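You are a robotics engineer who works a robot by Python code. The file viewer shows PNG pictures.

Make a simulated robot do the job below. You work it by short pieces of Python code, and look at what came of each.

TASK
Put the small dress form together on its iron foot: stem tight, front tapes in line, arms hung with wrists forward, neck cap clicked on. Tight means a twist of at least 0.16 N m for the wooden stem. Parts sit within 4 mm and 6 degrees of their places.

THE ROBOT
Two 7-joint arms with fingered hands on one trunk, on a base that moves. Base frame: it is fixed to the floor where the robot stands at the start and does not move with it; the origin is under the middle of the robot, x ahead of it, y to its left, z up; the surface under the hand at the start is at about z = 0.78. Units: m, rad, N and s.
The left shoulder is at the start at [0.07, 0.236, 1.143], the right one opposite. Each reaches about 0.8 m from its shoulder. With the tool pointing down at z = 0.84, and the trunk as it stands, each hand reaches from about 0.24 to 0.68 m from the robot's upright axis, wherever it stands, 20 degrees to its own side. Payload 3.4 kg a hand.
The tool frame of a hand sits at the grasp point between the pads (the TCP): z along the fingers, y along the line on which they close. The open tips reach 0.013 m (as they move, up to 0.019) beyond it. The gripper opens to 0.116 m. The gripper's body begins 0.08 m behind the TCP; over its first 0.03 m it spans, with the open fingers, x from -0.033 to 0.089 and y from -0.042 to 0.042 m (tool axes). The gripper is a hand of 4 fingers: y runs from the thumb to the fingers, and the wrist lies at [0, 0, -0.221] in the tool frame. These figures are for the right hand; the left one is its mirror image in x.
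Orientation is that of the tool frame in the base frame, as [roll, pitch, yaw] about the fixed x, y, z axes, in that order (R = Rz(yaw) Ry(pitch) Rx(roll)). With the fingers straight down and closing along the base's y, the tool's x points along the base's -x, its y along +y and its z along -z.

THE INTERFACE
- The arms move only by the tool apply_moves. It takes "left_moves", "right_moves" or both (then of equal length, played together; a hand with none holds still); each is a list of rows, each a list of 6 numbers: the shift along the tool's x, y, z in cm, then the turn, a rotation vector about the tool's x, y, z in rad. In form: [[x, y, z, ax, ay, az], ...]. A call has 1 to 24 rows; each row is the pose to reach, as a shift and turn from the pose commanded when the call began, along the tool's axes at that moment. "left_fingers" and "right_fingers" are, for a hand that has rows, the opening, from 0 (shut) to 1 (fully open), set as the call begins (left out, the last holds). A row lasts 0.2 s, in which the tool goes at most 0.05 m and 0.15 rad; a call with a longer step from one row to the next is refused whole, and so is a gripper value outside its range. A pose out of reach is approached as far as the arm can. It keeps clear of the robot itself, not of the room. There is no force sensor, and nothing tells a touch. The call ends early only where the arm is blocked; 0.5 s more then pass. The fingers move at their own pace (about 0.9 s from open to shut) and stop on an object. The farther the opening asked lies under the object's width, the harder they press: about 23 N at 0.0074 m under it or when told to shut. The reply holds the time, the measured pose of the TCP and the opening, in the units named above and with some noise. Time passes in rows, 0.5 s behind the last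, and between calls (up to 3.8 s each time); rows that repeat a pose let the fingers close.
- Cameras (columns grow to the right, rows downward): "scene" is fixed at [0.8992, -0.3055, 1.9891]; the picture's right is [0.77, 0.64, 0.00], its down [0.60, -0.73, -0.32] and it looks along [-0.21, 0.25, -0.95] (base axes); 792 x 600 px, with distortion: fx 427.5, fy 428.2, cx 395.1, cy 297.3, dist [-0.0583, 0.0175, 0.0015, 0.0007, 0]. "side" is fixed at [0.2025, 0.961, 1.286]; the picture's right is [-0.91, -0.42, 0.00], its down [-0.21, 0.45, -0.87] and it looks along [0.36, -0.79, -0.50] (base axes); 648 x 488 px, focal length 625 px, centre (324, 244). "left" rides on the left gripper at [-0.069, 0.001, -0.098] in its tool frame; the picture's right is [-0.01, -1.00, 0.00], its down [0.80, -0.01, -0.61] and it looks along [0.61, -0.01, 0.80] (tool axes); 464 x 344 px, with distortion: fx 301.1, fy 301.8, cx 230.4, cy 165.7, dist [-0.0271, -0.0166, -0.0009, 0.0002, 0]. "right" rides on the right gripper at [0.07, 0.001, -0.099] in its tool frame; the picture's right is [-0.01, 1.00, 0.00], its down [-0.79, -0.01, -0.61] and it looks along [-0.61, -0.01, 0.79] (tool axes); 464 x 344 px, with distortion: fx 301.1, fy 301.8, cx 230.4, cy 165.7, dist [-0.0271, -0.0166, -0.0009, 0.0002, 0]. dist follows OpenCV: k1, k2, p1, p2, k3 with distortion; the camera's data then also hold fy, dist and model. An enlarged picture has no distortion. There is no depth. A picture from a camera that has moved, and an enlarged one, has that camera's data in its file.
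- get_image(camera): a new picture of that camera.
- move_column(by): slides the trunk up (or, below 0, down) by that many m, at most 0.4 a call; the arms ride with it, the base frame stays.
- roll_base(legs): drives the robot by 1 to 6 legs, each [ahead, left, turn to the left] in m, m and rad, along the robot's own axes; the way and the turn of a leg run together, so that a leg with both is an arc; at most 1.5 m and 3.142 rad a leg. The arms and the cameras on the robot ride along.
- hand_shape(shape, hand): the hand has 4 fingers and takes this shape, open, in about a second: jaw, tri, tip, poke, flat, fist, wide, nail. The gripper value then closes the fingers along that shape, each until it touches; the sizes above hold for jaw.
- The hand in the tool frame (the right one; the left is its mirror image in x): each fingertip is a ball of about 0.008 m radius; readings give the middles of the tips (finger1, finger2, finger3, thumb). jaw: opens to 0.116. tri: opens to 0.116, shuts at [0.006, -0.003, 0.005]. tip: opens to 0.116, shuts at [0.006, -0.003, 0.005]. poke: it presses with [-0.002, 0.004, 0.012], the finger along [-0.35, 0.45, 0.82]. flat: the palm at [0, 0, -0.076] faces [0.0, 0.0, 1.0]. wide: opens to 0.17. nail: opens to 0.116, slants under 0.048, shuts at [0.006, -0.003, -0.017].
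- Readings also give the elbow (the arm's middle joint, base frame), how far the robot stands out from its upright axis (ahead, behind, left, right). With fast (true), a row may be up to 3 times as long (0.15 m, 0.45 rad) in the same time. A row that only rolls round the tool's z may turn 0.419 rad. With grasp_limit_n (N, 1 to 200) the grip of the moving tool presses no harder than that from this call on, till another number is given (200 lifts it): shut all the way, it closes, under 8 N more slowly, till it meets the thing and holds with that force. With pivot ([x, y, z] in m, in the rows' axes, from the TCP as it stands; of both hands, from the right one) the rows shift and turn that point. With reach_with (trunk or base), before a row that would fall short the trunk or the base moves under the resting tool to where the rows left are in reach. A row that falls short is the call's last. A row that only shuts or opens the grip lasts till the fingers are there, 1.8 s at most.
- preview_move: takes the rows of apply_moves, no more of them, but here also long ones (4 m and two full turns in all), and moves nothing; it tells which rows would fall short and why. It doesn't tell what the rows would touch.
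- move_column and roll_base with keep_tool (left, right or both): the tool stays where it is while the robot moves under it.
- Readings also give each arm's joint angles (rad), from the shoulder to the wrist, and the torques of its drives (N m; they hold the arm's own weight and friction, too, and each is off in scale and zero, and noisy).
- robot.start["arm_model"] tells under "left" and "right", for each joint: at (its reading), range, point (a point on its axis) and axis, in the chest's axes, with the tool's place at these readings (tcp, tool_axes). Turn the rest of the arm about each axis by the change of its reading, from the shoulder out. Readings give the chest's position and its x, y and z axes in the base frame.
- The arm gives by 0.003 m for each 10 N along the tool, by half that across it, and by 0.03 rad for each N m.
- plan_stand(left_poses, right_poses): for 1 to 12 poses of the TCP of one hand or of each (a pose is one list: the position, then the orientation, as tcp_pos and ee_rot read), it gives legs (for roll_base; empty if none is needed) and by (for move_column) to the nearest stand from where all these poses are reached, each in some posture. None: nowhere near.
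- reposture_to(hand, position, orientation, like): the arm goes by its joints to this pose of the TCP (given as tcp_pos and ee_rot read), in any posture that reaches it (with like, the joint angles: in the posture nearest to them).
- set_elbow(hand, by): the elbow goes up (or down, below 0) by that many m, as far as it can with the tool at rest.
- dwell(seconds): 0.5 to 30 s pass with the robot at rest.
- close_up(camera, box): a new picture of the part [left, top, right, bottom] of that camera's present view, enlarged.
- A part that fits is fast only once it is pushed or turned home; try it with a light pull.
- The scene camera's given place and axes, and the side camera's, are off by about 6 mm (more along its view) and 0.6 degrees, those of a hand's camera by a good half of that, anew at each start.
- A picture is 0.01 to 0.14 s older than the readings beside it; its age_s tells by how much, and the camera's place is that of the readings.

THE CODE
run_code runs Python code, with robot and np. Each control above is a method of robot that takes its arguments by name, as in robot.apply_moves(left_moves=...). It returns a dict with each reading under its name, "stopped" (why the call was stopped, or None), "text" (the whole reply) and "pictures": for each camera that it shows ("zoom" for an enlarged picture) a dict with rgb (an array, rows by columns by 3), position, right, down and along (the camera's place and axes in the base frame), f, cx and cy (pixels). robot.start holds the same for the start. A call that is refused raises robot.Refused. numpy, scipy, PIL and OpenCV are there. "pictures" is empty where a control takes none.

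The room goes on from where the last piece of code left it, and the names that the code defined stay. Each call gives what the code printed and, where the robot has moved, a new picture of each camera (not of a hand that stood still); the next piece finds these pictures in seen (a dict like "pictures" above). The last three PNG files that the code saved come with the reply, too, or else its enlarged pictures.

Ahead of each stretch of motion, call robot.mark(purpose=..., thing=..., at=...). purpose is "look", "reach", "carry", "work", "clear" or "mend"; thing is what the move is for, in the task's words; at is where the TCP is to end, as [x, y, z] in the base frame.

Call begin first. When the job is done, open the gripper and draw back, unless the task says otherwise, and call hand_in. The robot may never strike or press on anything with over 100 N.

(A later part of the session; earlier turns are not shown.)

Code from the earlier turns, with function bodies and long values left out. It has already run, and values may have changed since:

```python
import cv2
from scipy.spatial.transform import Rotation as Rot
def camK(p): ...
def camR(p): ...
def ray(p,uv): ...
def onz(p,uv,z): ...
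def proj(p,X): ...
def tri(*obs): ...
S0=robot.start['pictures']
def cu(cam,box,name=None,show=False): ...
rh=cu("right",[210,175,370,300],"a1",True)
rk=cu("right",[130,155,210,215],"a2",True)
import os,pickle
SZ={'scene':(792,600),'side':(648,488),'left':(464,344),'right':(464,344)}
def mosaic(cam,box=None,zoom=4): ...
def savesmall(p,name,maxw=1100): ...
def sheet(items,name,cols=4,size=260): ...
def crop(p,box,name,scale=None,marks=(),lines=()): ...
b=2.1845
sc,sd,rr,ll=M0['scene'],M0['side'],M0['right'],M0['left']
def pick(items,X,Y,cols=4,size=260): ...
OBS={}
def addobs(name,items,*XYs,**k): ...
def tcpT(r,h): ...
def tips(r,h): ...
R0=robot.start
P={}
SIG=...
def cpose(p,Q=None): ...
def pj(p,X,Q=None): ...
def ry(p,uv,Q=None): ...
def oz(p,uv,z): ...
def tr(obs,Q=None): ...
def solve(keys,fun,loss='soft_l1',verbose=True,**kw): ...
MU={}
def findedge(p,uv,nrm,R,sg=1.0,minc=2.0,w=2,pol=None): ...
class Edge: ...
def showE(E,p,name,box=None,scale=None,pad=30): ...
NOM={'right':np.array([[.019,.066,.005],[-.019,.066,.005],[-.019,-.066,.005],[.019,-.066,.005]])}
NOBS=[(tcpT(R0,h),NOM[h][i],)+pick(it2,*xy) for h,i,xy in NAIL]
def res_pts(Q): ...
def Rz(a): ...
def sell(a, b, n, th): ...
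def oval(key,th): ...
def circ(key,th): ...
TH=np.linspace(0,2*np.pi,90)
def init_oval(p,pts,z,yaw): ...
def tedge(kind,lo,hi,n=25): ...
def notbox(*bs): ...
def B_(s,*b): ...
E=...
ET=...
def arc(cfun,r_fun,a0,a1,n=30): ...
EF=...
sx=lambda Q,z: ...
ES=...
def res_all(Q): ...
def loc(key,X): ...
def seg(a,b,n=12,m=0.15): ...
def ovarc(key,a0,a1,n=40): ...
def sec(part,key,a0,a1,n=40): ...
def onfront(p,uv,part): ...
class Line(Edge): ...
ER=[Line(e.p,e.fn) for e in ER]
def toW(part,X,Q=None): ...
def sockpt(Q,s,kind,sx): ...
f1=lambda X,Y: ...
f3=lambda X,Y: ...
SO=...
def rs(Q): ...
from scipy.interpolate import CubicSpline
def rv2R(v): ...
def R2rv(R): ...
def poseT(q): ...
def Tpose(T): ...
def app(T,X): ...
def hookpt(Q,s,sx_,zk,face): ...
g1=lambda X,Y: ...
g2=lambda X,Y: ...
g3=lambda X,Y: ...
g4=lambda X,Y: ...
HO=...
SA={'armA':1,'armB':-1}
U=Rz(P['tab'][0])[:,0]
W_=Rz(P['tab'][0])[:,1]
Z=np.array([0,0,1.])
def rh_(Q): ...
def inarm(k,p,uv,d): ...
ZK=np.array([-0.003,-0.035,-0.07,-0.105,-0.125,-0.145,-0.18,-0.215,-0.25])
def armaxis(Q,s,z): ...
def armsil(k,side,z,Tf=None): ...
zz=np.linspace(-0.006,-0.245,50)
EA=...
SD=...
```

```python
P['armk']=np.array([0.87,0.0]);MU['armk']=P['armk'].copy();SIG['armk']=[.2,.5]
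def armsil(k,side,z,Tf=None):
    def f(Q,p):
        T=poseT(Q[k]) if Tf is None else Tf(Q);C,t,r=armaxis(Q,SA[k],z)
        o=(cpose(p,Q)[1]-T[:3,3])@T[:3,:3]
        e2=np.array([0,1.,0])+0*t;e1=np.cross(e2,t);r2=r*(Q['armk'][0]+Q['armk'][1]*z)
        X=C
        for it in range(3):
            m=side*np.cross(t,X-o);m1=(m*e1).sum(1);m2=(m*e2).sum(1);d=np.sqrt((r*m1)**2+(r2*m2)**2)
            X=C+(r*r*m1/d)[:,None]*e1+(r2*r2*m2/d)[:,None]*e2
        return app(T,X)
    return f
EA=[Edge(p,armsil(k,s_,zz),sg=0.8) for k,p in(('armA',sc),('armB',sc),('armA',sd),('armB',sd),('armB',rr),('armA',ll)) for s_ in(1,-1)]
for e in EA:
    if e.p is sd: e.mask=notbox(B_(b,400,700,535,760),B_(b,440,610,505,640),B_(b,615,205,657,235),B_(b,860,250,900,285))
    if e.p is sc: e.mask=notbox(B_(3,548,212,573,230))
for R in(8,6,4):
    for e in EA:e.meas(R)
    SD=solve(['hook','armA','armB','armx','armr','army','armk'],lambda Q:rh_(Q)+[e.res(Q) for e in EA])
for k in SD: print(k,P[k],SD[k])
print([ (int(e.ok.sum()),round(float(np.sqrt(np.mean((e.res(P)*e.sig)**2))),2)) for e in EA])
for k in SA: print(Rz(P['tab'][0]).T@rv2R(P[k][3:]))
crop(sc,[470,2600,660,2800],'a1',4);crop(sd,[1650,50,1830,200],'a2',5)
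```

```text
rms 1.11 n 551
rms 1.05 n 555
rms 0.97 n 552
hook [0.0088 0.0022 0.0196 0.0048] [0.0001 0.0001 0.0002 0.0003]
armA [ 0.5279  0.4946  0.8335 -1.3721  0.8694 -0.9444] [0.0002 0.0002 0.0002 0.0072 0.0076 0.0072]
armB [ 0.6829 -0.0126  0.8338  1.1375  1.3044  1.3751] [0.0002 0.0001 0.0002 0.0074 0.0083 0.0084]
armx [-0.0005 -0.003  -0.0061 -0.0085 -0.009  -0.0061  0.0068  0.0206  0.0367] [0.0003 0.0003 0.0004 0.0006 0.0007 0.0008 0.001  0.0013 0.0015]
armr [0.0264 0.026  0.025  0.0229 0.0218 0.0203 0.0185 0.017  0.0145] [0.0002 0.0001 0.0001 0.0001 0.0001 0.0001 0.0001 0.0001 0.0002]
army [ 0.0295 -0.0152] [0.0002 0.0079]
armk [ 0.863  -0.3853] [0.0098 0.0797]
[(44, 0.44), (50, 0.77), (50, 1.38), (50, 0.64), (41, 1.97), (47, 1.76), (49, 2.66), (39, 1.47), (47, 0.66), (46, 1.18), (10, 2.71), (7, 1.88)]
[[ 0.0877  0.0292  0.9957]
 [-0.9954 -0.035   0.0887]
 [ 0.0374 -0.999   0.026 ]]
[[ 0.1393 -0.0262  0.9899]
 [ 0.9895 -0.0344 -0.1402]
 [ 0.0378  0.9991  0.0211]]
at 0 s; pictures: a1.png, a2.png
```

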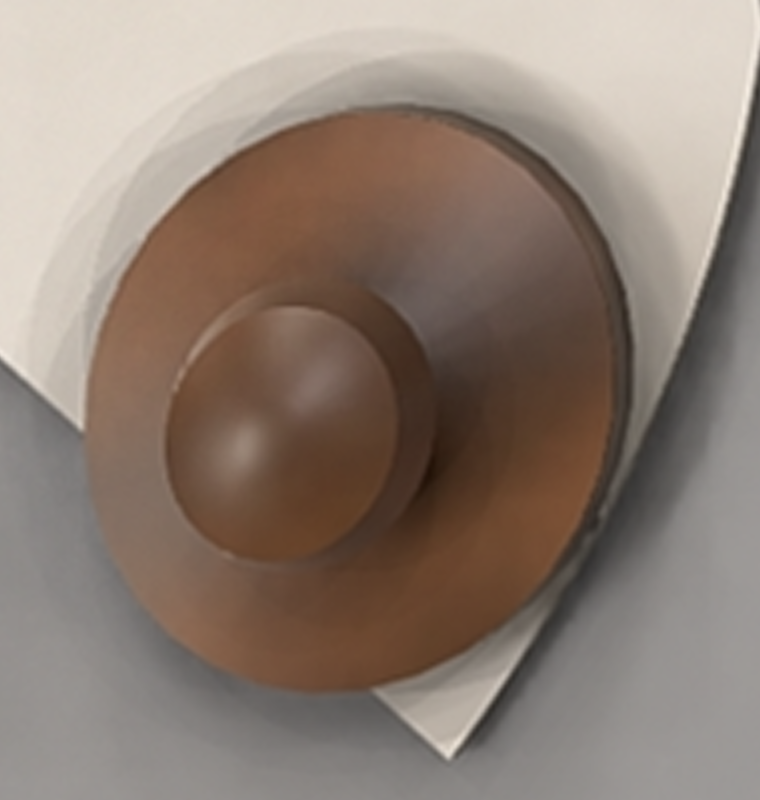

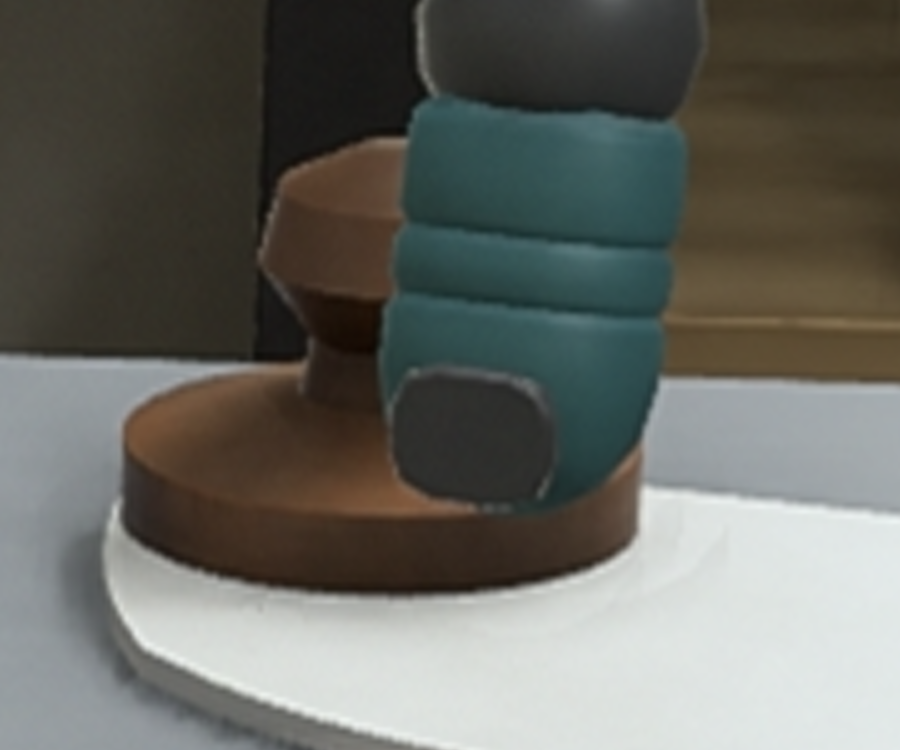

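```python
AM=robot.start['arm_model']
def FK(h,q,full=False):
    m=AM[h];T=np.eye(4);pts=[];axs=[]
    for i in range(7):
        a=np.array(m['axis'][i]);a=a/np.linalg.norm(a);p=np.array(m['point'][i])
        pts.append(app(T,p));axs.append(T[:3,:3]@a)
        R=rv2R(a*(q[i]-m['at'][i]));A=np.eye(4);A[:3,:3]=R;A[:3,3]=p-R@p;T=T@A
    T0=np.eye(4);u,s,vt=np.linalg.svd(np.array(m['tool_axes']).T);T0[:3,:3]=u@vt;T0[:3,3]=m['tcp']
    return (T@T0,np.array(pts),np.array(axs)) if full else T@T0
def chestT(r):
    T=np.eye(4);u,s,vt=np.linalg.svd(np.array(r['chest axes']).T);T[:3,:3]=u@vt;T[:3,3]=r['chest position'];return T
for h in('left','right'): print((chestT(R0)@FK(h,R0[h+'_joint angles'])-tcpT(R0,h))[:3])
def IK(h,Tc,q0,wq=0.02,mid=0.0,it=60):
    """Tc: tool pose in the chest frame; stays near q0"""
    rg=np.array(AM[h]['range']);q=np.clip(np.array(q0,float),rg[:,0]+.02,rg[:,1]-.02)
    for k in range(it):
        T,pts,axs=FK(h,q,True);e=np.r_[Tc[:3,3]-T[:3,3],0.25*R2rv(Tc[:3,:3]@T[:3,:3].T)]
        J=np.r_[np.cross(axs,T[:3,3]-pts).T,0.25*axs.T]
        lo=q-rg[:,0];hi=rg[:,1]-q;push=np.maximum(0,0.35-lo)-np.maximum(0,0.35-hi)
        Jp=J.T@np.linalg.inv(J@J.T+1e-4*np.eye(6));dq=Jp@e+(np.eye(7)-Jp@J)@(0.3*push)*(k<it-15)
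        n=np.abs(dq).max();dq*=min(1,0.25/max(n,1e-9));q=np.clip(q+dq,rg[:,0]+.02,rg[:,1]-.02)
        if n<1e-4: break
    T=FK(h,q);return q,np.linalg.norm(Tc[:3,3]-T[:3,3]),np.linalg.norm(R2rv(Tc[:3,:3]@T[:3,:3].T))
YT=P['tab'][0];TT=np.eye(4);TT[:3,:3]=Rz(YT)   # table frame (u,w,z) -> base frame
def uw(X): return np.array(X)@Rz(YT)
def mk(pos,z,x=None,y=None):
    z=np.array(z,float);z/=np.linalg.norm(z)
    if x is not None: x=np.array(x,float);x=x-z*(x@z);x/=np.linalg.norm(x);y=np.cross(z,x)
    else: y=np.array(y,float);y=y-z*(y@z);y/=np.linalg.norm(y);x=np.cross(y,z)
    T=np.eye(4);T[:3,:3]=np.stack([x,y,z],1);T[:3,3]=pos;return T
def down(pos,ya): return mk(pos,[0,0,-1],y=[np.cos(ya),np.sin(ya),0])   # ya: direction of the tool's y
def standT(u,w,hd=0,z=1.1428):
    T=np.eye(4);T[:3,:3]=Rz(hd);T[:3,3]=[u,w,z];return T
def interp(Ta,Tb,s):
    T=np.eye(4);T[:3,:3]=Ta[:3,:3]@rv2R(s*R2rv(Ta[:3,:3].T@Tb[:3,:3]));T[:3,3]=Ta[:3,3]*(1-s)+Tb[:3,3]*s;return T
def walk(h,S,Ts,q,show=True,names=None):
    Ti=np.linalg.inv(S);cur=S@FK(h,q);out=[]
    for j,T in enumerate(Ts):
        n=int(max(np.linalg.norm(T[:3,3]-cur[:3,3])/0.04,np.linalg.norm(R2rv(cur[:3,:3].T@T[:3,:3]))/0.2))+1;worst=0
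        for s in np.arange(1,n+1)/n:
            q,ep,er=IK(h,Ti@interp(cur,T,s),q,it=25 if s<1 else 60);worst=max(worst,ep+0.25*er)
        cur=T;el=app(S,FK(h,q,True)[1][3]);out.append(q)
        if show: print((names[j] if names else j),np.round(q,2),'err %.4f %.3f worst %.3f'%(ep,er,worst),'elbow',np.round(el,2))
    return out
for k in('foot','stem','hipT','waiT','neck','armA','armB'): print(k,uw(P[k][:3]),P[k][3]-YT)
print(uw(oz(sc,(470+365/4,2600+398/4),0.792)))
qL0=np.array(R0['left_joint angles']);qR0=np.array(R0['right_joint angles'])
for h in('left','right'):
    T,pts,axs=FK(h,R0[h+'_joint angles'],True);print(np.linalg.norm(pts[3]-pts[1]),np.linalg.norm(pts[5]-pts[3]))
```

```text
[[ 0.      0.0019  0.0005 -0.003 ]
 [ 0.0019 -0.      0.0033 -0.0032]
 [-0.0005  0.0033  0.      0.001 ]]
[[ 0.      0.0002  0.004  -0.0035]
 [ 0.0002 -0.      0.0009 -0.0038]
 [-0.004   0.0009  0.      0.0006]]
foot [0.4943 0.0498 0.7868] -0.23061818937434492
stem [0.6287 0.4005 0.8639] -0.3059952050292634
hipT [ 0.7875 -0.1065  0.8795] -2.880302889749952
waiT [0.7845 0.3446 0.8643] 0.3504607968564159
neck [0.7814 0.119  0.9746] -3.105814759284822
armA [0.6551 0.3067 0.8335] -1.687019194172752
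armB [ 0.6454 -0.2235  0.8338] 0.8225180633599325
[ 0.5354 -0.8055  0.792 ]
0.2750499042479184 0.30488242015440786
0.2749770353556036 0.3048882250229471
at 0 s; pictures: none, as the robot has not moved
```

```python
s0=dict(S0['scene'],cam='scene');sd0=dict(S0['side'],cam='side')
print('cabinet floor',uw(oz(s0,(313,113),0.05)),uw(oz(sc,(262*3,125*3),0.0)),uw(oz(s0,(467,112),0.0)))
for z in(0.7,0.8,0.9): print('cab top corner',z,uw(oz(s0,(463,35),z)),uw(oz(s0,(489,0),z)))
print('base rim',[np.round(oz(ll,np.array(uv)*1.319,0.25),3) for uv in[(940,70),(985,130),(630,260),(650,150)]])
print('estop',tr([(ll,(731*1.319,138*1.319)),(sc,(285*3,399*3))]))
print('bin',uw(oz(s0,(135,195),0.3)),'stool',uw(oz(sd0,(507,128),0.6)),uw(oz(s0,(105,568),0.0)))
for (su,sw_) in[(0.20,0.10)]:
    S=standT(su,sw_)
    print('LEFT');walk('left',S,[down([.629,.40,.92],1.57),down([.629,.40,.84],1.57),down([.494,.05,.90],1.2),down([.494,.05,.86],1.2),down([.7845,.345,.85],0.35)],qL0)
    print('RIGHT');walk('right',S,[mk([.494,-.02,.805],[0,1,-1],x=[-1,0,0]),down([.7875,-.1065,.95],0.26),down([.7875,-.1065,.865],0.26),down([.494,.05,.98],0.),down([.781,.119,1.02],0.),down([.781,.119,.96],0.)],qR0)
```

```text
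cabinet floor [-0.3358  0.9202  0.05  ] [-0.3477  0.9286  0.    ] [0.4731 1.3079 0.    ]
cab top corner 0.7 [0.4285 1.0363 0.7   ] [0.4648 1.2859 0.7   ]
cab top corner 0.8 [0.4543 0.9128 0.8   ] [0.4878 1.1431 0.8   ]
cab top corner 0.9 [0.48   0.7893 0.9   ] [0.5108 1.0003 0.9   ]
base rim [array([ 0.218, -0.111,  0.25 ]), array([ 0.15 , -0.192,  0.25 ]), array([-0.036,  0.24 ,  0.25 ]), array([0.119, 0.227, 0.25 ])]
estop (array([0.1343, 0.1246, 0.245 ]), [0.0003, 0.0003])
bin [-0.7667 -0.007   0.3   ] stool [ 0.1106 -1.158   0.6   ] [-0.1626 -1.4816  0.    ]
LEFT
0 [-0.66  2.2   0.44  1.97  1.94 -1.12  2.22] err 0.0000 0.000 worst 0.000 elbow [0.39 0.55 1.26]
1 [-0.87  2.26  0.42  1.93  1.84 -0.91  2.27] err 0.0000 0.000 worst 0.000 elbow [0.42 0.54 1.24]
2 [-1.13  2.55  1.28  2.12  1.75 -1.19  2.98] err 0.1435 0.369 worst 0.236 elbow [0.49 0.46 1.24]
3 [-1.13  2.55  1.19  2.13  1.65 -1.12  2.98] err 0.1649 0.371 worst 0.258 elbow [0.49 0.47 1.24]
4 [-1.13  2.55  0.71  1.16  2.19 -1.08  0.76] err 0.0896 0.193 worst 0.237 elbow [0.49 0.47 1.23]
RIGHT
0 [ 0.58  1.36 -1.24  2.29  1.67 -0.65 -1.01] err 0.0000 0.000 worst 0.000 elbow [ 0.32 -0.4   1.08]
1 [ 1.53  0.51 -1.4   1.1   1.47 -1.69  0.32] err 0.0000 0.000 worst 0.000 elbow [ 0.52 -0.25  1.14]
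2 [ 1.4   0.51 -1.45  1.08  1.42 -1.53  0.31] err 0.0000 0.000 worst 0.000 elbow [ 0.52 -0.25  1.1 ]
3 [ 1.66  0.53 -1.44  2.26  1.75 -1.66  1.74] err 0.0000 0.000 worst 0.000 elbow [ 0.52 -0.25  1.17]
4 [ 1.77 -0.35 -1.65  0.2   1.75 -1.72  0.56] err 0.0016 0.006 worst 0.003 elbow [ 0.51 -0.02  1.19]
5 [ 1.66 -0.23 -1.65  0.44  1.7  -1.61  0.67] err 0.0000 0.000 worst 0.000 elbow [ 0.53 -0.05  1.17]
at 0 s; pictures: none, as the robot has not moved
```

```python
def pe(T): return [float(x) for x in np.r_[T[:3,3],Rot.from_matrix(T[:3,:3]).as_euler('xyz')]]
Lp=[down([.629,.40,.84],1.57),down([.494,.05,.86],1.2),down([.7845,.345,.85],0.35),down([.781,.119,.96],0.)]
Rp=[down([.7875,-.1065,.865],0.26),down([.494,.05,.98],0.)]
r=robot.plan_stand(left_poses=[pe(TT@T) for T in Lp],right_poses=[pe(TT@T) for T in Rp]);print(r['text'])
r=robot.plan_stand(left_poses=[pe(TT@down([.87,.25,.85],0.))],right_poses=[pe(TT@down([.87,-.2,.85],0.))]);print(r['text'])
```

```text
legs: [[0.225, 0.075, 0.0], [0.0, 0.0, 0.262]]
by: 0.0
legs: [[0.375, 0.075, 0.0], [0.0, 0.0, 0.262]]
by: 0.0
at 0 s; pictures: scene, side
```

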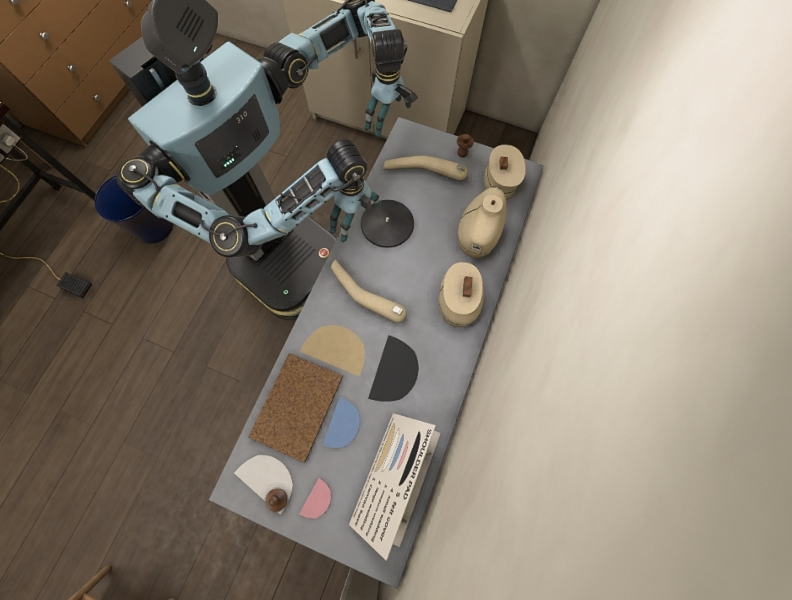

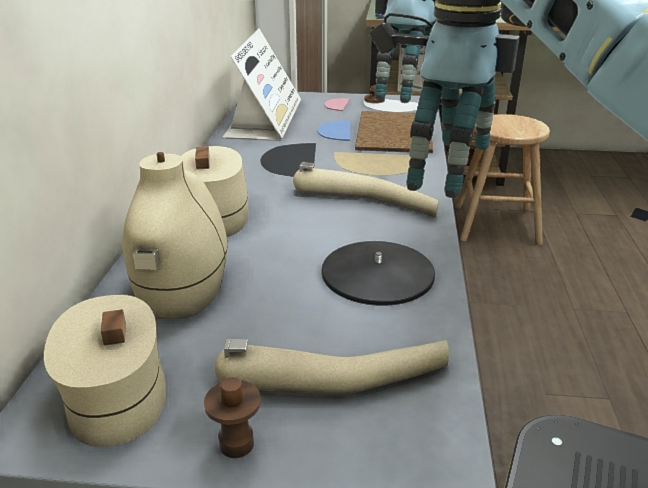

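```python
def rowsto(T0,Ts):
    out=[]
    for T in Ts:
        D=np.linalg.inv(T0)@T; out.append([float(x) for x in np.r_[100*D[:3,3],R2rv(D[:3,:3])]])
    return out
S1=standT(0.205,0.06)
def torobot(T,S): # table-frame pose -> as if the robot stood at the origin
    B=S.copy();B[2,3]=0;return np.linalg.inv(B)@T
Ts=[down([.629,.40,.92],1.57),down([.629,.40,.84],1.57),down([.60,.36,.90],1.5),down([.494,.05,.90],1.2),down([.494,.05,.86],1.2)]
r=robot.preview_move(left_moves=rowsto(tcpT(R0,'left'),[torobot(T,S1) for T in Ts]));print(r['text']);print(r.keys())
qn=np.array([1.3,0.6,-1.3,1.7,1.4,-1.5,2.0])
print('natural');walk('left',S1,[down([.629,.40,.92],1.57),down([.629,.40,.84],1.57),down([.494,.05,.90],1.2),down([.494,.05,.86],1.2),down([.7845,.345,.85],0.35)],qn);
```

```text
left hand would fall short: row 4, 5 (row 4: joint 1, 2 at its end (1 is at the shoulder); short by 0.097 m and 0.087 rad; another posture of the arm reaches the last pose; with reach_with the robot looks for a place from which the rows are in reach)
left fingertips at the last pose, as now bent (base frame): [[0.33, 0.043, 0.856], [0.295, 0.057, 0.856], [0.247, -0.066, 0.855], [0.282, -0.08, 0.855]]
dict_keys(['stopped', 'text', 'left hand would fall short', 'left fingertips at the last pose, as now bent (base frame)', 'pictures'])
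natural
0 [ 1.26  1.32 -1.23  1.95  1.51 -1.63  2.19] err 0.0000 0.000 worst 0.000 elbow [0.37 0.55 1.12]
1 [ 1.12  1.29 -1.32  1.91  1.4  -1.44  2.18] err 0.0000 0.000 worst 0.000 elbow [0.37 0.55 1.11]
2 [ 1.3   0.3  -1.44  2.13  1.37 -1.74  2.98] err 0.0000 0.012 worst 0.003 elbow [0.53 0.35 1.08]
3 [ 1.13  0.31 -1.44  2.11  1.2  -1.77  2.94] err 0.0000 0.000 worst 0.000 elbow [0.52 0.35 1.03]
4 [ 1.33  0.68 -1.4   1.12  1.4  -1.51  0.78] err 0.0000 0.000 worst 0.000 elbow [0.5  0.44 1.09]
at 0 s; pictures: scene, side
```

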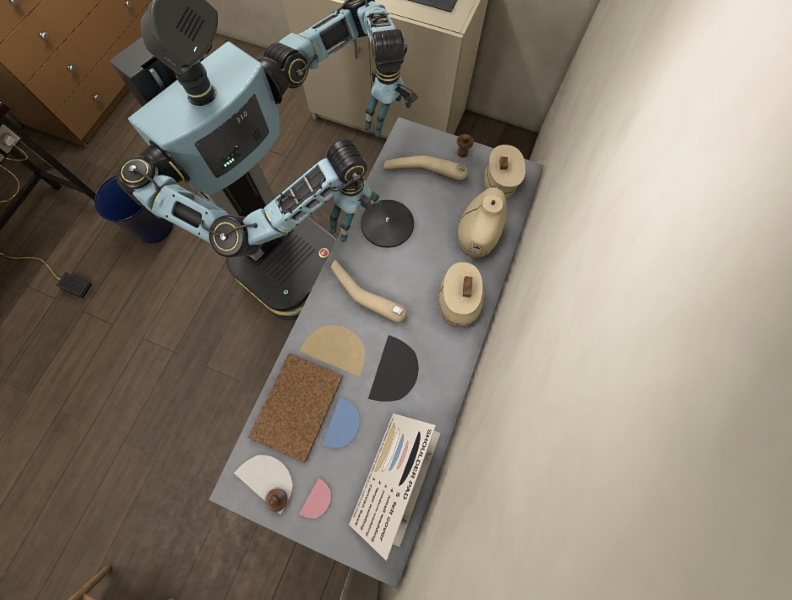

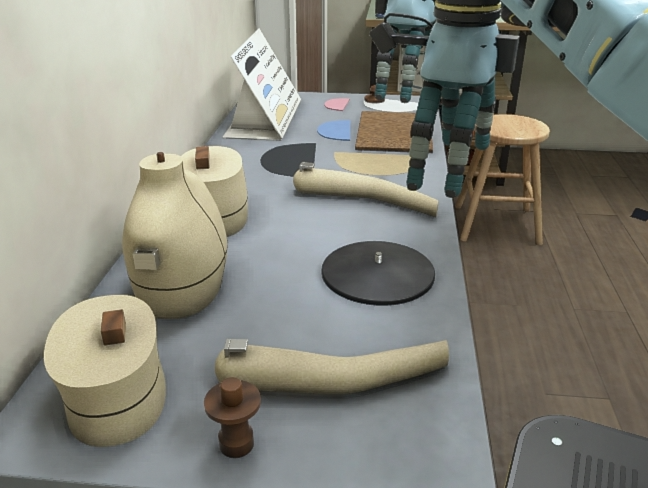

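```python
pickle.dump(P,open('P0.pkl','wb'))
def leg_to(x0,y0,h0,x1,y1,h1):
    th=h1-h0;d=np.array([x1-x0,y1-y0,0])@Rz(h0+th/2);k=np.sinc(th/2/np.pi);return [float(d[0]/k),float(d[1]/k),float(th)]
g=TT[:3,:3]@[0.205,0.06,0]
leg=leg_to(0,0,0,g[0],g[1],YT);print(leg)
robot.mark(purpose="reach",thing="wooden stem",at=[float(x) for x in app(TT,[0.535,0.415,1.044])])
r=robot.roll_base(legs=[leg]);print(r['text']);LAST=r
def status(r):
    for h in('left','right'):
        T=np.linalg.inv(TT)@tcpT(r,h);print(h,'uwz',np.round(T[:3,3],4),'z',np.round(T[:3,2],3),'y',np.round(T[:3,1],3),'w',r[h+'_width'],'q',r[h+'_joint angles'],'tq',r[h+'_joint torques'])
    print('t',r['t'],'stopped',r['stopped'],'chest',np.round(uw(r['chest position']),3),'hd',round(r['robot x, y, heading'][2]-YT,4))
status(r)
```

```text
[0.19385429844581908, 0.0917851905714653, 0.31494602346964345]
t: 2.4
left_tcp_pos: [0.3757, 0.5595, 1.044]
left_ee_rot: [-3.14, -0.001, -2.824]
left_width: 0.1158
left_shape: jaw
left_fingertips: [[-0.0186, 0.0657, 0.0047], [0.0188, 0.0658, 0.0055], [0.0192, -0.0667, 0.005], [-0.0203, -0.0656, 0.0048]]
left_joint angles: [0.204, 1.522, 0.262, 2.222, 1.827, -1.965, 2.272]
left_joint torques: [4.7, 7.72, 5.04, -1.28, -0.11, -0.01, -0.08]
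left_elbow: [0.106, 0.6341, 1.1441]
right_tcp_pos: [0.6003, 0.3237, 1.0343]
right_ee_rot: [-3.141, 0.001, -2.823]
right_width: 0.1156
right_shape: jaw
right_fingertips: [[0.0195, 0.0664, 0.0049], [-0.019, 0.0657, 0.006], [-0.0193, -0.0658, 0.0053], [0.0188, -0.0662, 0.0053]]
right_joint angles: [1.482, -0.075, -1.061, 1.21, 1.281, -2.014, -0.374]
right_joint torques: [13.38, -0.83, 4.61, 2.21, 0.03, 0.1, -0.04]
right_elbow: [0.5528, 0.0447, 1.1321]
trunk travel left (down, up): [-0.65, 0.29]
robot x, y, heading: [0.1735, 0.1169, 0.315]
stands out: [0.517, 0.263, 0.577, 0.295]
chest position: [0.1737, 0.1237, 1.1435]
chest axes: [[0.95, 0.3123, -0.002], [-0.3123, 0.95, -0.0014], [0.0015, 0.0019, 1.0]]
left uwz [0.5305 0.4156 1.044 ] z [-0.001 -0.002 -1.   ] y [-0.003  1.    -0.002] w 0.1158 q [0.204, 1.522, 0.262, 2.222, 1.827, -1.965, 2.272] tq [4.7, 7.72, 5.04, -1.28, -0.11, -0.01, -0.08]
right uwz [0.671  0.1218 1.0343] z [ 0.001 -0.001 -1.   ] y [-0.004  1.    -0.001] w 0.1156 q [1.482, -0.075, -1.061, 1.21, 1.281, -2.014, -0.374] tq [13.38, -0.83, 4.61, 2.21, 0.03, 0.1, -0.04]
t 2.4 stopped None chest [0.203 0.064 1.144] hd 0.0001
at 2 s; pictures: scene, right, left, side
```

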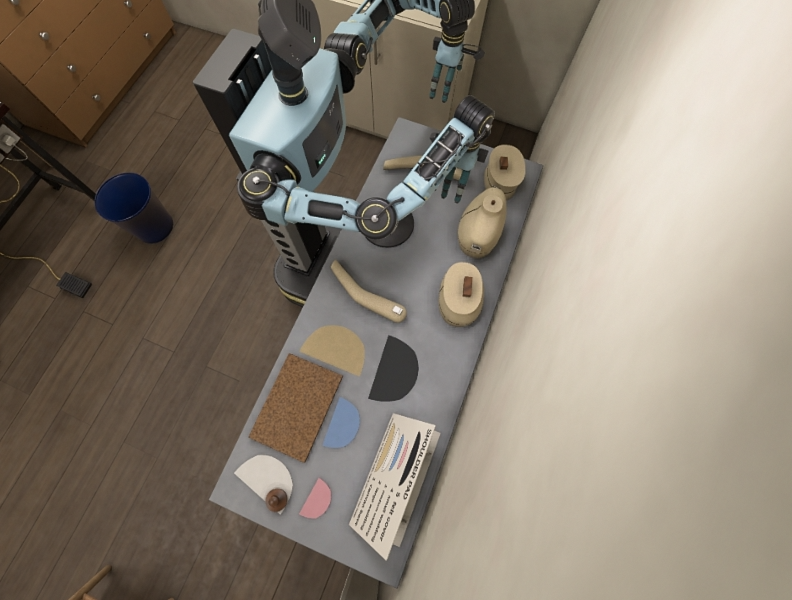

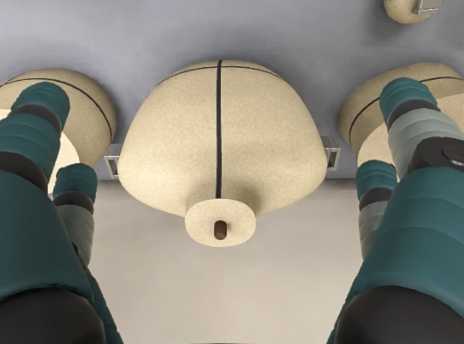

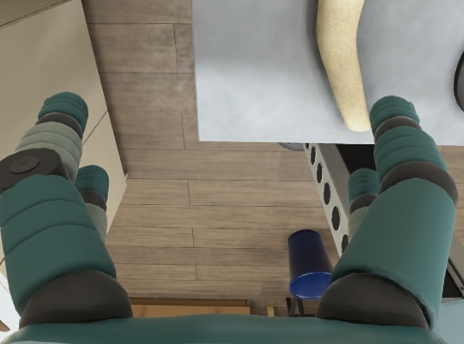

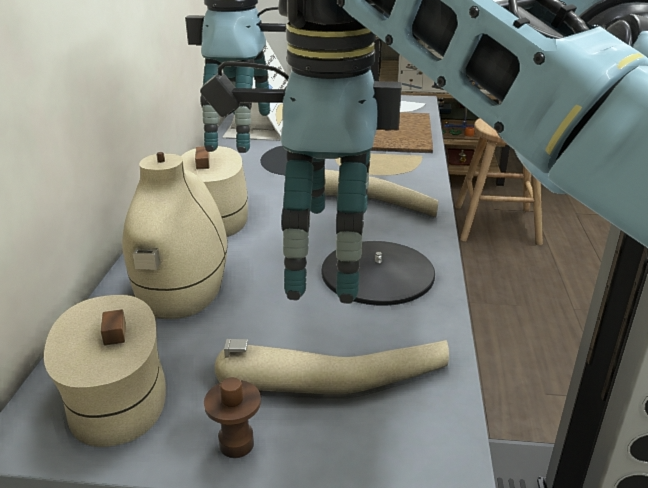

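```python
R1=LAST
rr1=mosaic('right',[90,0,464,260],4)
ll1=mosaic('left',[170,0,464,170],3)
def zoomat(cam,X,zoom=6,dx=0,dy=0):
    W,H=SZ[cam];p0=dict(robot.get_image(camera=cam)['pictures'][cam],cam=cam) if cam in('left','right') else dict(S0[cam],cam=cam)
    uv=pj(p0,X).mean(0)+[dx,dy];tw,th=W/zoom,H/zoom
    x0=np.clip(uv[0]-tw/2,0,W-tw);y0=np.clip(uv[1]-th/2,0,H-th)
    p=cu(cam,[x0,y0,x0+tw,y0+th]);p['cam']=cam;return p
def nailX(r,h,i,Q=None):
    Q=Q or P;t=NOM[h][i];return app(tcpT(r,h),t+[0,np.sign(t[1])*Q['nail'][0],Q['nail'][1]])
n1=zoomat('side',tips(R1,'left')[:2],6);n2=zoomat('side',tips(R1,'right')[:2],6);n3=zoomat('scene',tips(R1,'left')[2:],6);n4=zoomat('scene',tips(R1,'right')[2:],6)
it3=[(p,pj(p,nailX(R1,h,i))[0],hh,f'{h}{i}') for p,h,ii,hh in((n1,'left',(0,1),65),(n2,'right',(0,1),52),(n3,'left',(2,3),26),(n4,'right',(2,3),26)) for i in ii]
sheet(it3,'a1')
E1=[Edge(rr1,oval('neck',TH)),Line(rr1,sec('neck','cheR',-45,45))]
crop(rr1,[0,0,rr1['rgb'].shape[1],rr1['rgb'].shape[0]],'a2',lines=[pj(rr1,e.fn(P,rr1)) for e in E1],marks=[pj(rr1,toW('neck',[sockpt(P,s,k,x) for s in(1,-1) for k in('ot','si','so') for x in(1,-1)]))])
```

```text
at 2 s; pictures: a1.png, a2.png
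```

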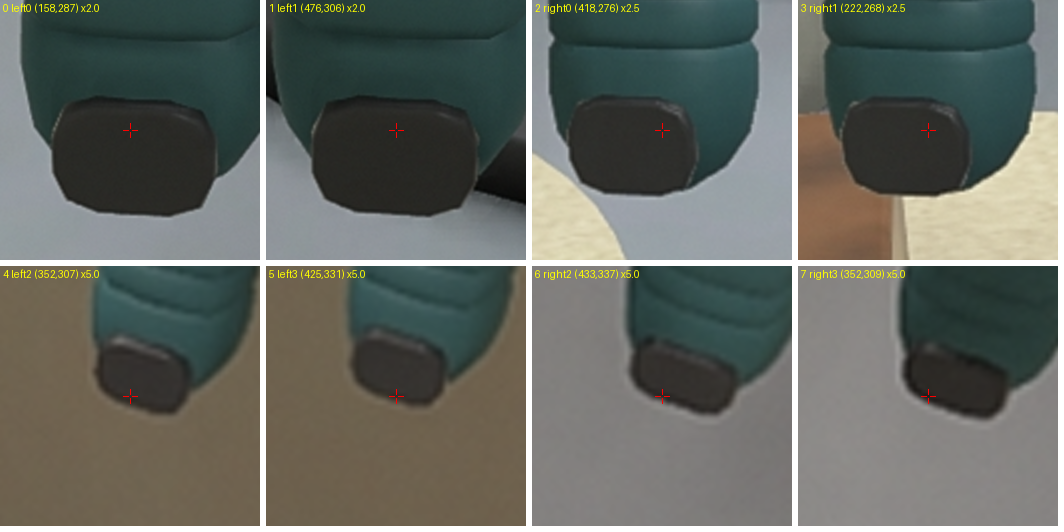

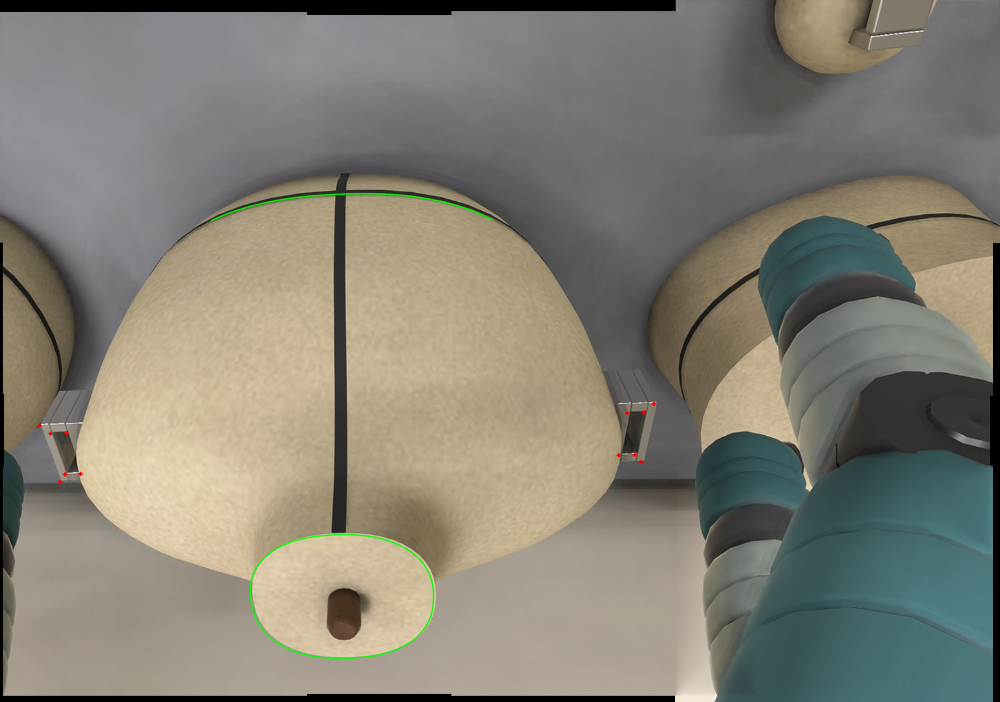

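```python
for (h,i),xy in zip([('left',0),('left',1),('right',0),('right',1),('left',2),('left',3),('right',2),('right',3)],[(134,157),(394,157),(632,146),(905,147),(143,376),(399,368),(684,377),(955,380)]):
    NOBS.append((tcpT(R1,h),NOM[h][i])+pick(it3,*xy))
NK=[0]
def newkey(p,s=0.0004,a=0.0012):
    NK[0]+=1;k=f"pic{NK[0]}";p['key']=k;P[k]=np.zeros(6);SIG[k]=[s]*3+[a]*3;return k
PK=[newkey(p) for p in(rr,ll,rr1,ll1)];rk['key']=rr['key']
def res_pts(Q):
    r=[]
    for k,ob in OBS.items():
        X,_=tr(ob,Q)
        for p,uv in ob: r.append((pj(p,X,Q)[0]-uv)/(0.8 if p['cam'] in('scene','side') else 1.0))
    for T,t,p,uv in NOBS:
        X=T[:3,:3]@(t+[0,np.sign(t[1])*Q['nail'][0],Q['nail'][1]])+T[:3,3]
        r.append((pj(p,X,Q)[0]-uv)/(0.0007*p['f']/np.linalg.norm(X-p['position'])))
    return r
def rowmask(lo,hi): return lambda uv:(uv[:,0]>lo)&(uv[:,0]<hi)
E1=[Edge(rr1,oval('neck',TH),sig=2.5),Line(rr1,sec('neck','cheR',-40,40),sig=2.5),Edge(ll1,tedge('f',0.29,0.45),sig=2.5),Edge(ll1,tedge('l',0.38,0.52),sig=2.5)]
s_=rr1['rgb'].shape[1]/1000
it4=[(rr1,pj(rr1,toW('neck',sockpt(P,s,'ot',x)))[0],20,f'{s} {x}') for s in(1,-1) for x in(1,-1)]
sheet(it4,'a1')
MU['tab']=P['tab'].copy();SIG['tab']=[1,1,1e-3,1,1,1]
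EALL=E+ET+EF+ES+E1+ER[5:]
KEYS=['cam_scene','cam_side','cam_right','cam_left','nail','hipT','waiT','neck','foot','stem','tab','sock','cheR']+PK
for R in(8,4):
    for e in E1:e.meas(R)
    SD=solve(KEYS,lambda Q:res_pts(Q)+rs(Q)+[e.res(Q) for e in EALL])
for k in SD: print(k,P[k],SD[k])
print([ (int(e.ok.sum()),round(float(np.sqrt(np.mean((e.res(P)*e.sig)**2))),2)) for e in E1])
print(np.round(np.array(res_pts(P)[-len(NOBS):])*0.7,1).tolist())
print('stud',uw(tr(OBS['stud'])[0]),'stem',uw(P['stem'][:3]))
```

```text
rms 0.31 n 1458
rms 0.31 n 1462
cam_scene [ 0.0021 -0.0062  0.0017 -0.0017 -0.0015  0.0094] [0.0014 0.0014 0.0023 0.0011 0.001  0.001 ]
cam_side [ 0.0023 -0.001   0.0051 -0.0017 -0.0069 -0.0029] [0.0007 0.0015 0.0012 0.0003 0.001  0.001 ]
cam_right [ 0.0018 -0.0002  0.0046  0.0023 -0.0064 -0.0029] [0.0008 0.0012 0.0014 0.0016 0.002  0.0016]
cam_left [-0.0005 -0.0012 -0.0099  0.001  -0.0011  0.0043] [0.0019 0.0018 0.0034 0.0039 0.0044 0.0022]
nail [0.0071 0.004 ] [0.0007 0.0017]
hipT [ 0.7804  0.1407  0.8781 -2.568   0.0538  0.0768  2.3034] [0.0006 0.0007 0.0018 0.0037 0.0001 0.0002 0.0176]
waiT [0.6393 0.5675 0.8629 0.663  0.0569 0.0788 2.2956] [0.0005 0.0005 0.0018 0.0027 0.0001 0.0002 0.0123]
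neck [ 0.7056  0.3527  0.9728 -2.7931  0.0269  0.0269  2.2983] [0.0005 0.0005 0.0017 0.0017 0.0001 0.0001 0.0339]
foot [0.4544 0.199  0.7858 0.084 ] [0.0004 0.0006 0.0018 0.0003]
stem [0.4744 0.5727 0.8625 0.0089 0.842  0.0279 0.0178 0.8361 0.0107] [0.0004 0.0004 0.0018 0.0004 0.0018 0.0001 0.0002 0.0018 0.0001]
tab [ 0.3127  0.3662  0.8994 -0.8745  0.4606  0.7782] [0.001  0.0005 0.001  0.0019 0.0008 0.0018]
sock [ 0.0021 -0.074   0.1105  0.1017  0.1076  0.0096  0.0133 -0.0955] [0.0002 0.0003 0.0004 0.0005 0.0005 0.0001 0.0001 0.0004]
cheR [ 0.0072 -0.1395  0.0651  0.0893] [0.0002 0.0004 0.0002 0.0005]
pic1 [ 0.0005 -0.     -0.     -0.     -0.0011  0.    ] [0.0005 0.0004 0.0004 0.001  0.0014 0.0012]
pic2 [-0.0001 -0.0002 -0.0001 -0.0005  0.0005  0.0001] [0.0004 0.0004 0.0004 0.0011 0.0012 0.0012]
pic3 [-0.0004  0.      0.0001  0.0001  0.0008 -0.0001] [0.0005 0.0004 0.0004 0.0011 0.0013 0.0012]
pic4 [ 0.0001  0.0001  0.      0.0006 -0.0006  0.    ] [0.0004 0.0004 0.0004 0.0011 0.0012 0.0012]
[(90, 0.13), (35, 0.21), (25, 0.13), (25, 1.52)]
[[-0.2, 0.7], [0.7, 0.9], [-0.2, -0.9], [0.3, -0.3], [-0.6, -0.2], [-1.5, -0.4], [1.1, -0.1], [0.4, -0.8], [-0.6, -0.0], [0.3, 0.0], [1.0, -0.7], [0.1, -0.8], [-0.6, 0.4], [0.4, 0.7], [-0.2, 0.7], [-1.0, 0.4]]
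stud [0.4937 0.0485 0.8124] stem [0.6285 0.3976 0.8625]
at 2 s; pictures: a1.png
```

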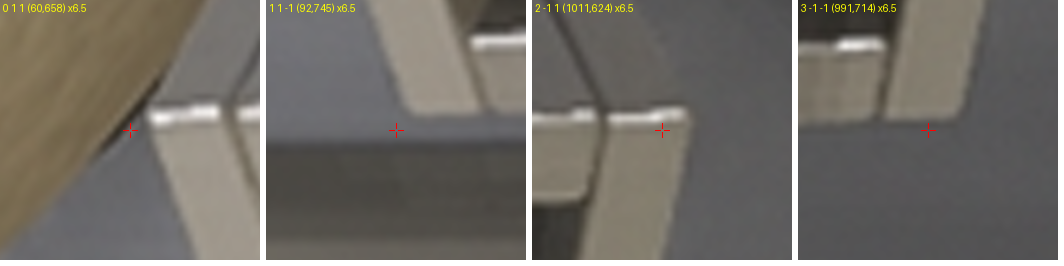

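```python
P['dr0']=np.zeros(3);SIG['dr0']=[.003,.003,.005]
def driftT(d):
    T=np.eye(4);T[:3,:3]=Rz(d[2]);T[:2,3]=d[:2];return T
def cpose(p,Q=None):
    Q=Q or P
    if '_R' not in p: p['_R']=camR(p)
    c=Q['cam_'+p['cam']]
    if p.get('key') in Q: c=c+Q[p['key']]
    R=cv2.Rodrigues(np.array(c[3:],float))[0]@p['_R']; o=np.array(p['position'])+p['_R'].T@c[:3]
    if 'drift' in p:
        D=driftT(Q[p['drift']]);R=R@D[:3,:3].T;o=app(D,o)
    return R,o
for p in(rr,ll,rk,rh): p['drift']='dr0'
def res_pts(Q):
    r=[]
    for k,ob in OBS.items():
        X,_=tr(ob,Q)
        for p,uv in ob: r.append((pj(p,X,Q)[0]-uv)/(0.8 if p['cam'] in('scene','side') else 1.0))
    for j,(T,t,p,uv) in enumerate(NOBS):
        X=T[:3,:3]@(t+[0,np.sign(t[1])*Q['nail'][0],Q['nail'][1]])+T[:3,3]
        if j<8: X=app(driftT(Q['dr0']),X)
        r.append((pj(p,X,Q)[0]-uv)/(0.0007*p['f']/np.linalg.norm(X-p['position'])))
    return r
for (s,x),xy in zip([(1,1),(1,-1),(-1,1),(-1,-1)],[(147,115),(408,115),(691,114),(963,119)]):
    p,uv=pick(it4,*xy);SO.append((p,s,'ot',x,uv))
E1=E1[:3]+[Edge(ll1,tedge('l',0.38,0.52),sig=6)]
for e in E1:e.meas(4)
EALL=E+ET+EF+ES+E1+ER[5:]
def rdim(Q): return [np.array([Q['hipT'][5]-.077,Q['waiT'][5]-.079,Q['neck'][2]-Q['tab'][5]-.195,Q['hipT'][2]-Q['tab'][5]-.1])/0.0002]
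KEYS=KEYS+['dr0']
SD=solve(KEYS,lambda Q:res_pts(Q)+rs(Q)+rdim(Q)+[e.res(Q) for e in EALL])
for k in SD: print(k,P[k],SD[k])
print(np.round(np.array(res_pts(P)[-len(NOBS):])*0.7,1).tolist())
print('stud',uw(tr(OBS['stud'])[0]),'stem',uw(P['stem'][:3]))
```

```text
rms 0.29 n 1477
cam_scene [ 0.001  -0.0055 -0.0007 -0.0014 -0.0018  0.0089] [0.0014 0.0013 0.002  0.0009 0.001  0.0013]
cam_side [ 0.002  -0.0008  0.0042 -0.0017 -0.0075 -0.0031] [0.0008 0.0015 0.0011 0.0003 0.0012 0.001 ]
cam_right [ 0.0016 -0.0002  0.0046  0.0022 -0.0063 -0.0023] [0.0008 0.0012 0.0014 0.0016 0.0018 0.0014]
cam_left [-0.     -0.0012 -0.0105  0.0013 -0.      0.0049] [0.002  0.0018 0.0037 0.0039 0.0045 0.0024]
nail [0.0072 0.0042] [0.0006 0.0017]
hipT [ 0.7809  0.1397  0.8777 -2.5687  0.0539  0.077   2.3017] [0.0006 0.0007 0.0017 0.0037 0.0001 0.0001 0.0166]
waiT [0.6397 0.5674 0.8625 0.6624 0.057  0.079  2.2957] [0.0004 0.0005 0.0017 0.0028 0.0001 0.0001 0.0117]
neck [ 0.706   0.3522  0.9726 -2.7932  0.027   0.027   2.2977] [0.0004 0.0005 0.0017 0.0015 0.0001 0.0001 0.0338]
foot [0.4543 0.1983 0.7852 0.0842] [0.0005 0.0006 0.0017 0.0002]
stem [0.4745 0.5727 0.8621 0.0089 0.8415 0.0279 0.0179 0.8356 0.0107] [0.0004 0.0005 0.0018 0.0004 0.0017 0.0001 0.0002 0.0017 0.0001]
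tab [ 0.3121  0.3656  0.8994 -0.8768  0.4609  0.7776] [0.0013 0.0006 0.001  0.0016 0.001  0.0017]
sock [ 0.0021 -0.0741  0.1109  0.102   0.1079  0.0097  0.0133 -0.0956] [0.0001 0.0002 0.0002 0.0003 0.0003 0.0001 0.0001 0.0003]
cheR [ 0.0072 -0.1397  0.0652  0.0896] [0.0002 0.0004 0.0002 0.0004]
pic1 [ 0.0007  0.      0.      0.0002 -0.0018  0.0001] [0.0007 0.0004 0.0004 0.001  0.0016 0.0011]
pic2 [-0.0001 -0.0001 -0.0001 -0.0005  0.0005  0.0004] [0.0004 0.0004 0.0004 0.0011 0.0012 0.0012]
pic3 [-0.0007 -0.      0.     -0.0001  0.0013 -0.0002] [0.0006 0.0004 0.0004 0.0011 0.0014 0.0011]
pic4 [ 0.0001  0.0001  0.      0.0005 -0.0005 -0.0002] [0.0004 0.0004 0.0004 0.0011 0.0012 0.0012]
dr0 [-0.0006 -0.0004 -0.0015] [0.0006 0.0008 0.0014]
[[-0.3, 0.4], [0.5, 0.7], [-0.3, -0.4], [0.1, 0.1], [-0.4, -0.2], [-1.1, -0.4], [0.8, -0.2], [0.2, -0.9], [-0.5, -0.1], [0.3, -0.0], [0.9, -0.5], [0.1, -0.6], [-0.4, 0.5], [0.5, 0.8], [0.1, 0.2], [-0.7, -0.0]]
stud [0.4933 0.0478 0.8119] stem [0.6286 0.3976 0.8621]
at 2 s; pictures: none, as the robot has not moved
```

```python
TTi=np.linalg.inv(TT)
def Snow(r):
    # chest pose in the table frame, shifted so that the model agrees with the tool readings
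    C=TTi@chestT(r);d=np.mean([(TTi@tcpT(r,h))[:3,3]-(C@FK(h,r[h+'_joint angles']))[:3,3] for h in('left','right')],0);C[:3,3]+=d;return C
S=Snow(LAST);print(S)
st=uw(P['stem'][:3])
Tpre=down([st[0],st[1],0.94],1.75)
q1=walk('left',S,[Tpre],np.array([1.2,1.3,-1.15,1.95,1.5,-1.6,2.3]))[0]
q0=np.array(LAST['left_joint angles'])
for s in np.linspace(0,1,9):
    T,pts,_=FK('left',q0+(q1-q0)*s,True);T=S@T;print(np.round(T[:3,3],3),np.round(T[:3,2],2),np.round(app(S,pts[3]),2))
```

```text
[[ 1.     -0.0027  0.002   0.2056]
 [ 0.0027  1.      0.0014  0.0649]
 [-0.002  -0.0014  1.      1.142 ]
 [ 0.      0.      0.      1.    ]]
0 [ 1.3   1.3  -1.21  1.96  1.54 -1.69  2.39] err 0.0000 0.000 worst 0.000 elbow [0.37 0.56 1.13]
[0.53  0.416 1.045] [ 0. -0. -1.] [0.3  0.57 1.14]
[0.543 0.415 1.031] [ 0.   -0.03 -1.  ] [0.3  0.57 1.13]
[0.555 0.412 1.018] [ 0.   -0.06 -1.  ] [0.31 0.57 1.13]
[0.568 0.409 1.004] [-0.   -0.08 -1.  ] [0.32 0.57 1.12]
[0.581 0.404 0.99 ] [-0.   -0.09 -1.  ] [0.33 0.57 1.12]
[0.593 0.4   0.977] [-0.   -0.08 -1.  ] [0.34 0.56 1.12]
[0.605 0.397 0.964] [-0.01 -0.07 -1.  ] [0.35 0.56 1.12]
[0.617 0.396 0.951] [-0.   -0.04 -1.  ] [0.36 0.56 1.12]
[0.629 0.398 0.94 ] [ 0. -0. -1.] [0.37 0.56 1.13]
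at 2 s; pictures: none, as the robot has not moved
```

```python
def mark(purpose,thing,at_uw): robot.mark(purpose=purpose,thing=thing,at=[float(x) for x in app(TT,at_uw)])
mark("reach","wooden stem",[st[0],st[1],0.84])
p_=pe(TT@Tpre)
r=robot.reposture_to(hand="left",position=p_[:3],orientation=p_[3:],like=[float(x) for x in q1]);LAST=r;status(r)
CMD={'left':Tpre.copy(),'right':TTi@tcpT(r,'right')}
```

```text
left uwz [0.6293 0.3977 0.9399] z [-0.     0.002 -1.   ] y [-0.175  0.985  0.002] w 0.1158 q [1.269, 1.295, -1.169, 1.965, 1.534, -1.705, 2.396] tq [7.72, 2.83, 6.36, 0.44, 0.0, -0.02, 0.0]
right uwz [0.6725 0.1219 1.0333] z [-0.001 -0.001 -1.   ] y [-0.004  1.    -0.001] w 0.1156 q [1.485, -0.077, -1.059, 1.21, 1.283, -2.016, -0.374] tq [13.3, -0.04, 4.69, 2.37, 0.07, 0.01, 0.01]
t 5.4 stopped None chest [0.205 0.063 1.141] hd 0.0001
at 5 s; pictures: scene, left, side
```

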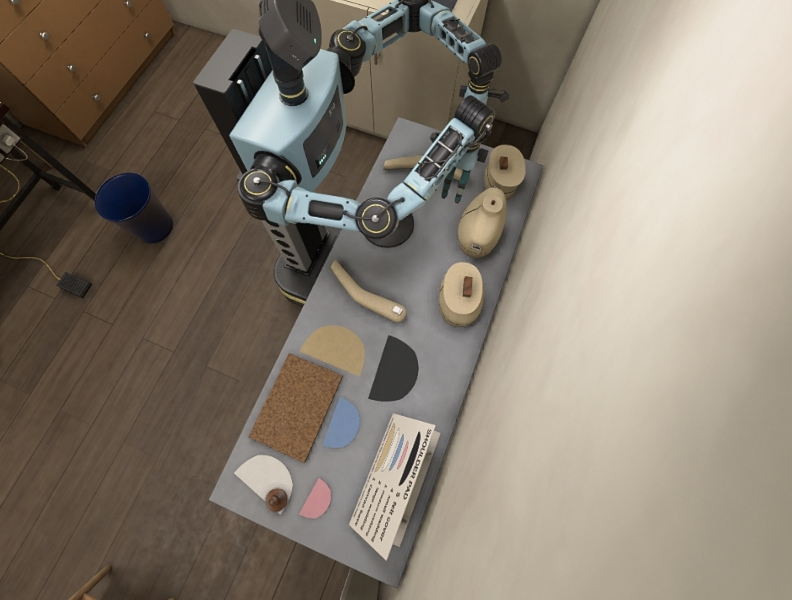

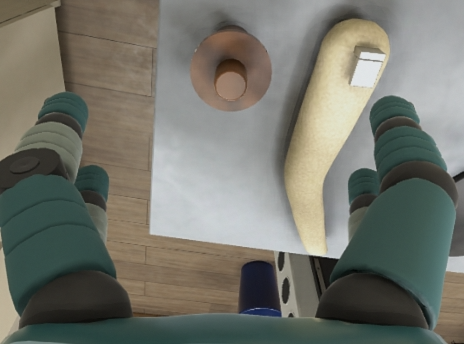

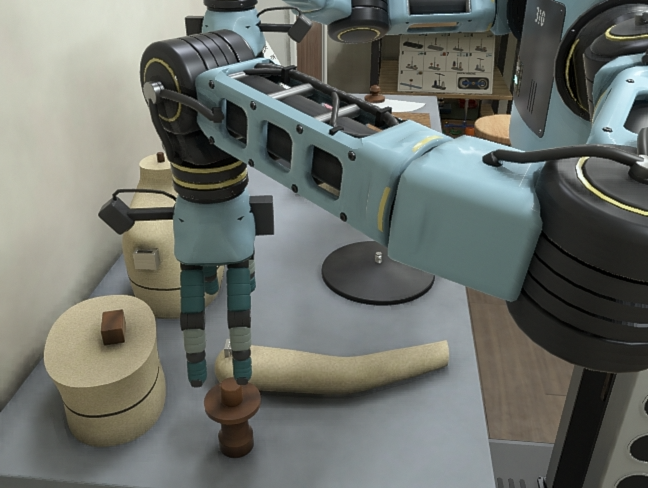

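```python
R2=LAST
ll2=mosaic('left',[140,0,400,270],4);PK.append(newkey(ll2))
n5=zoomat('side',tips(R2,'left')[:2],6)
it5=[(n5,pj(n5,nailX(R2,'left',i))[0],52,f'left{i}') for i in(0,1)]+[(ll2,pj(ll2,app(poseT(P['armA']),hookpt(P,1,x,zk,1)))[0],26,f'{x} {zk}') for zk in('tip','top') for x in(1,-1)]
sheet(it5,'a1')
E2=[Edge(ll2,arc(lambda Q:sx(Q,Q['stem'][4]),lambda Q:Q['stem'][5],70,290,50),sig=2.5),Edge(ll2,arc(lambda Q:sx(Q,Q['stem'][2]),lambda Q:Q['stem'][3],110,250),sig=3),Edge(ll2,tedge('f',0.3,0.45),sig=3),Edge(ll2,tedge('l',0.38,0.7),sig=6)]
for e in E2:e.meas(14)
showE(E2,ll2,'a2',box=[0,0,ll2['rgb'].shape[1],ll2['rgb'].shape[0]])
```

```text
at 5 s; pictures: a1.png, a2.png
```

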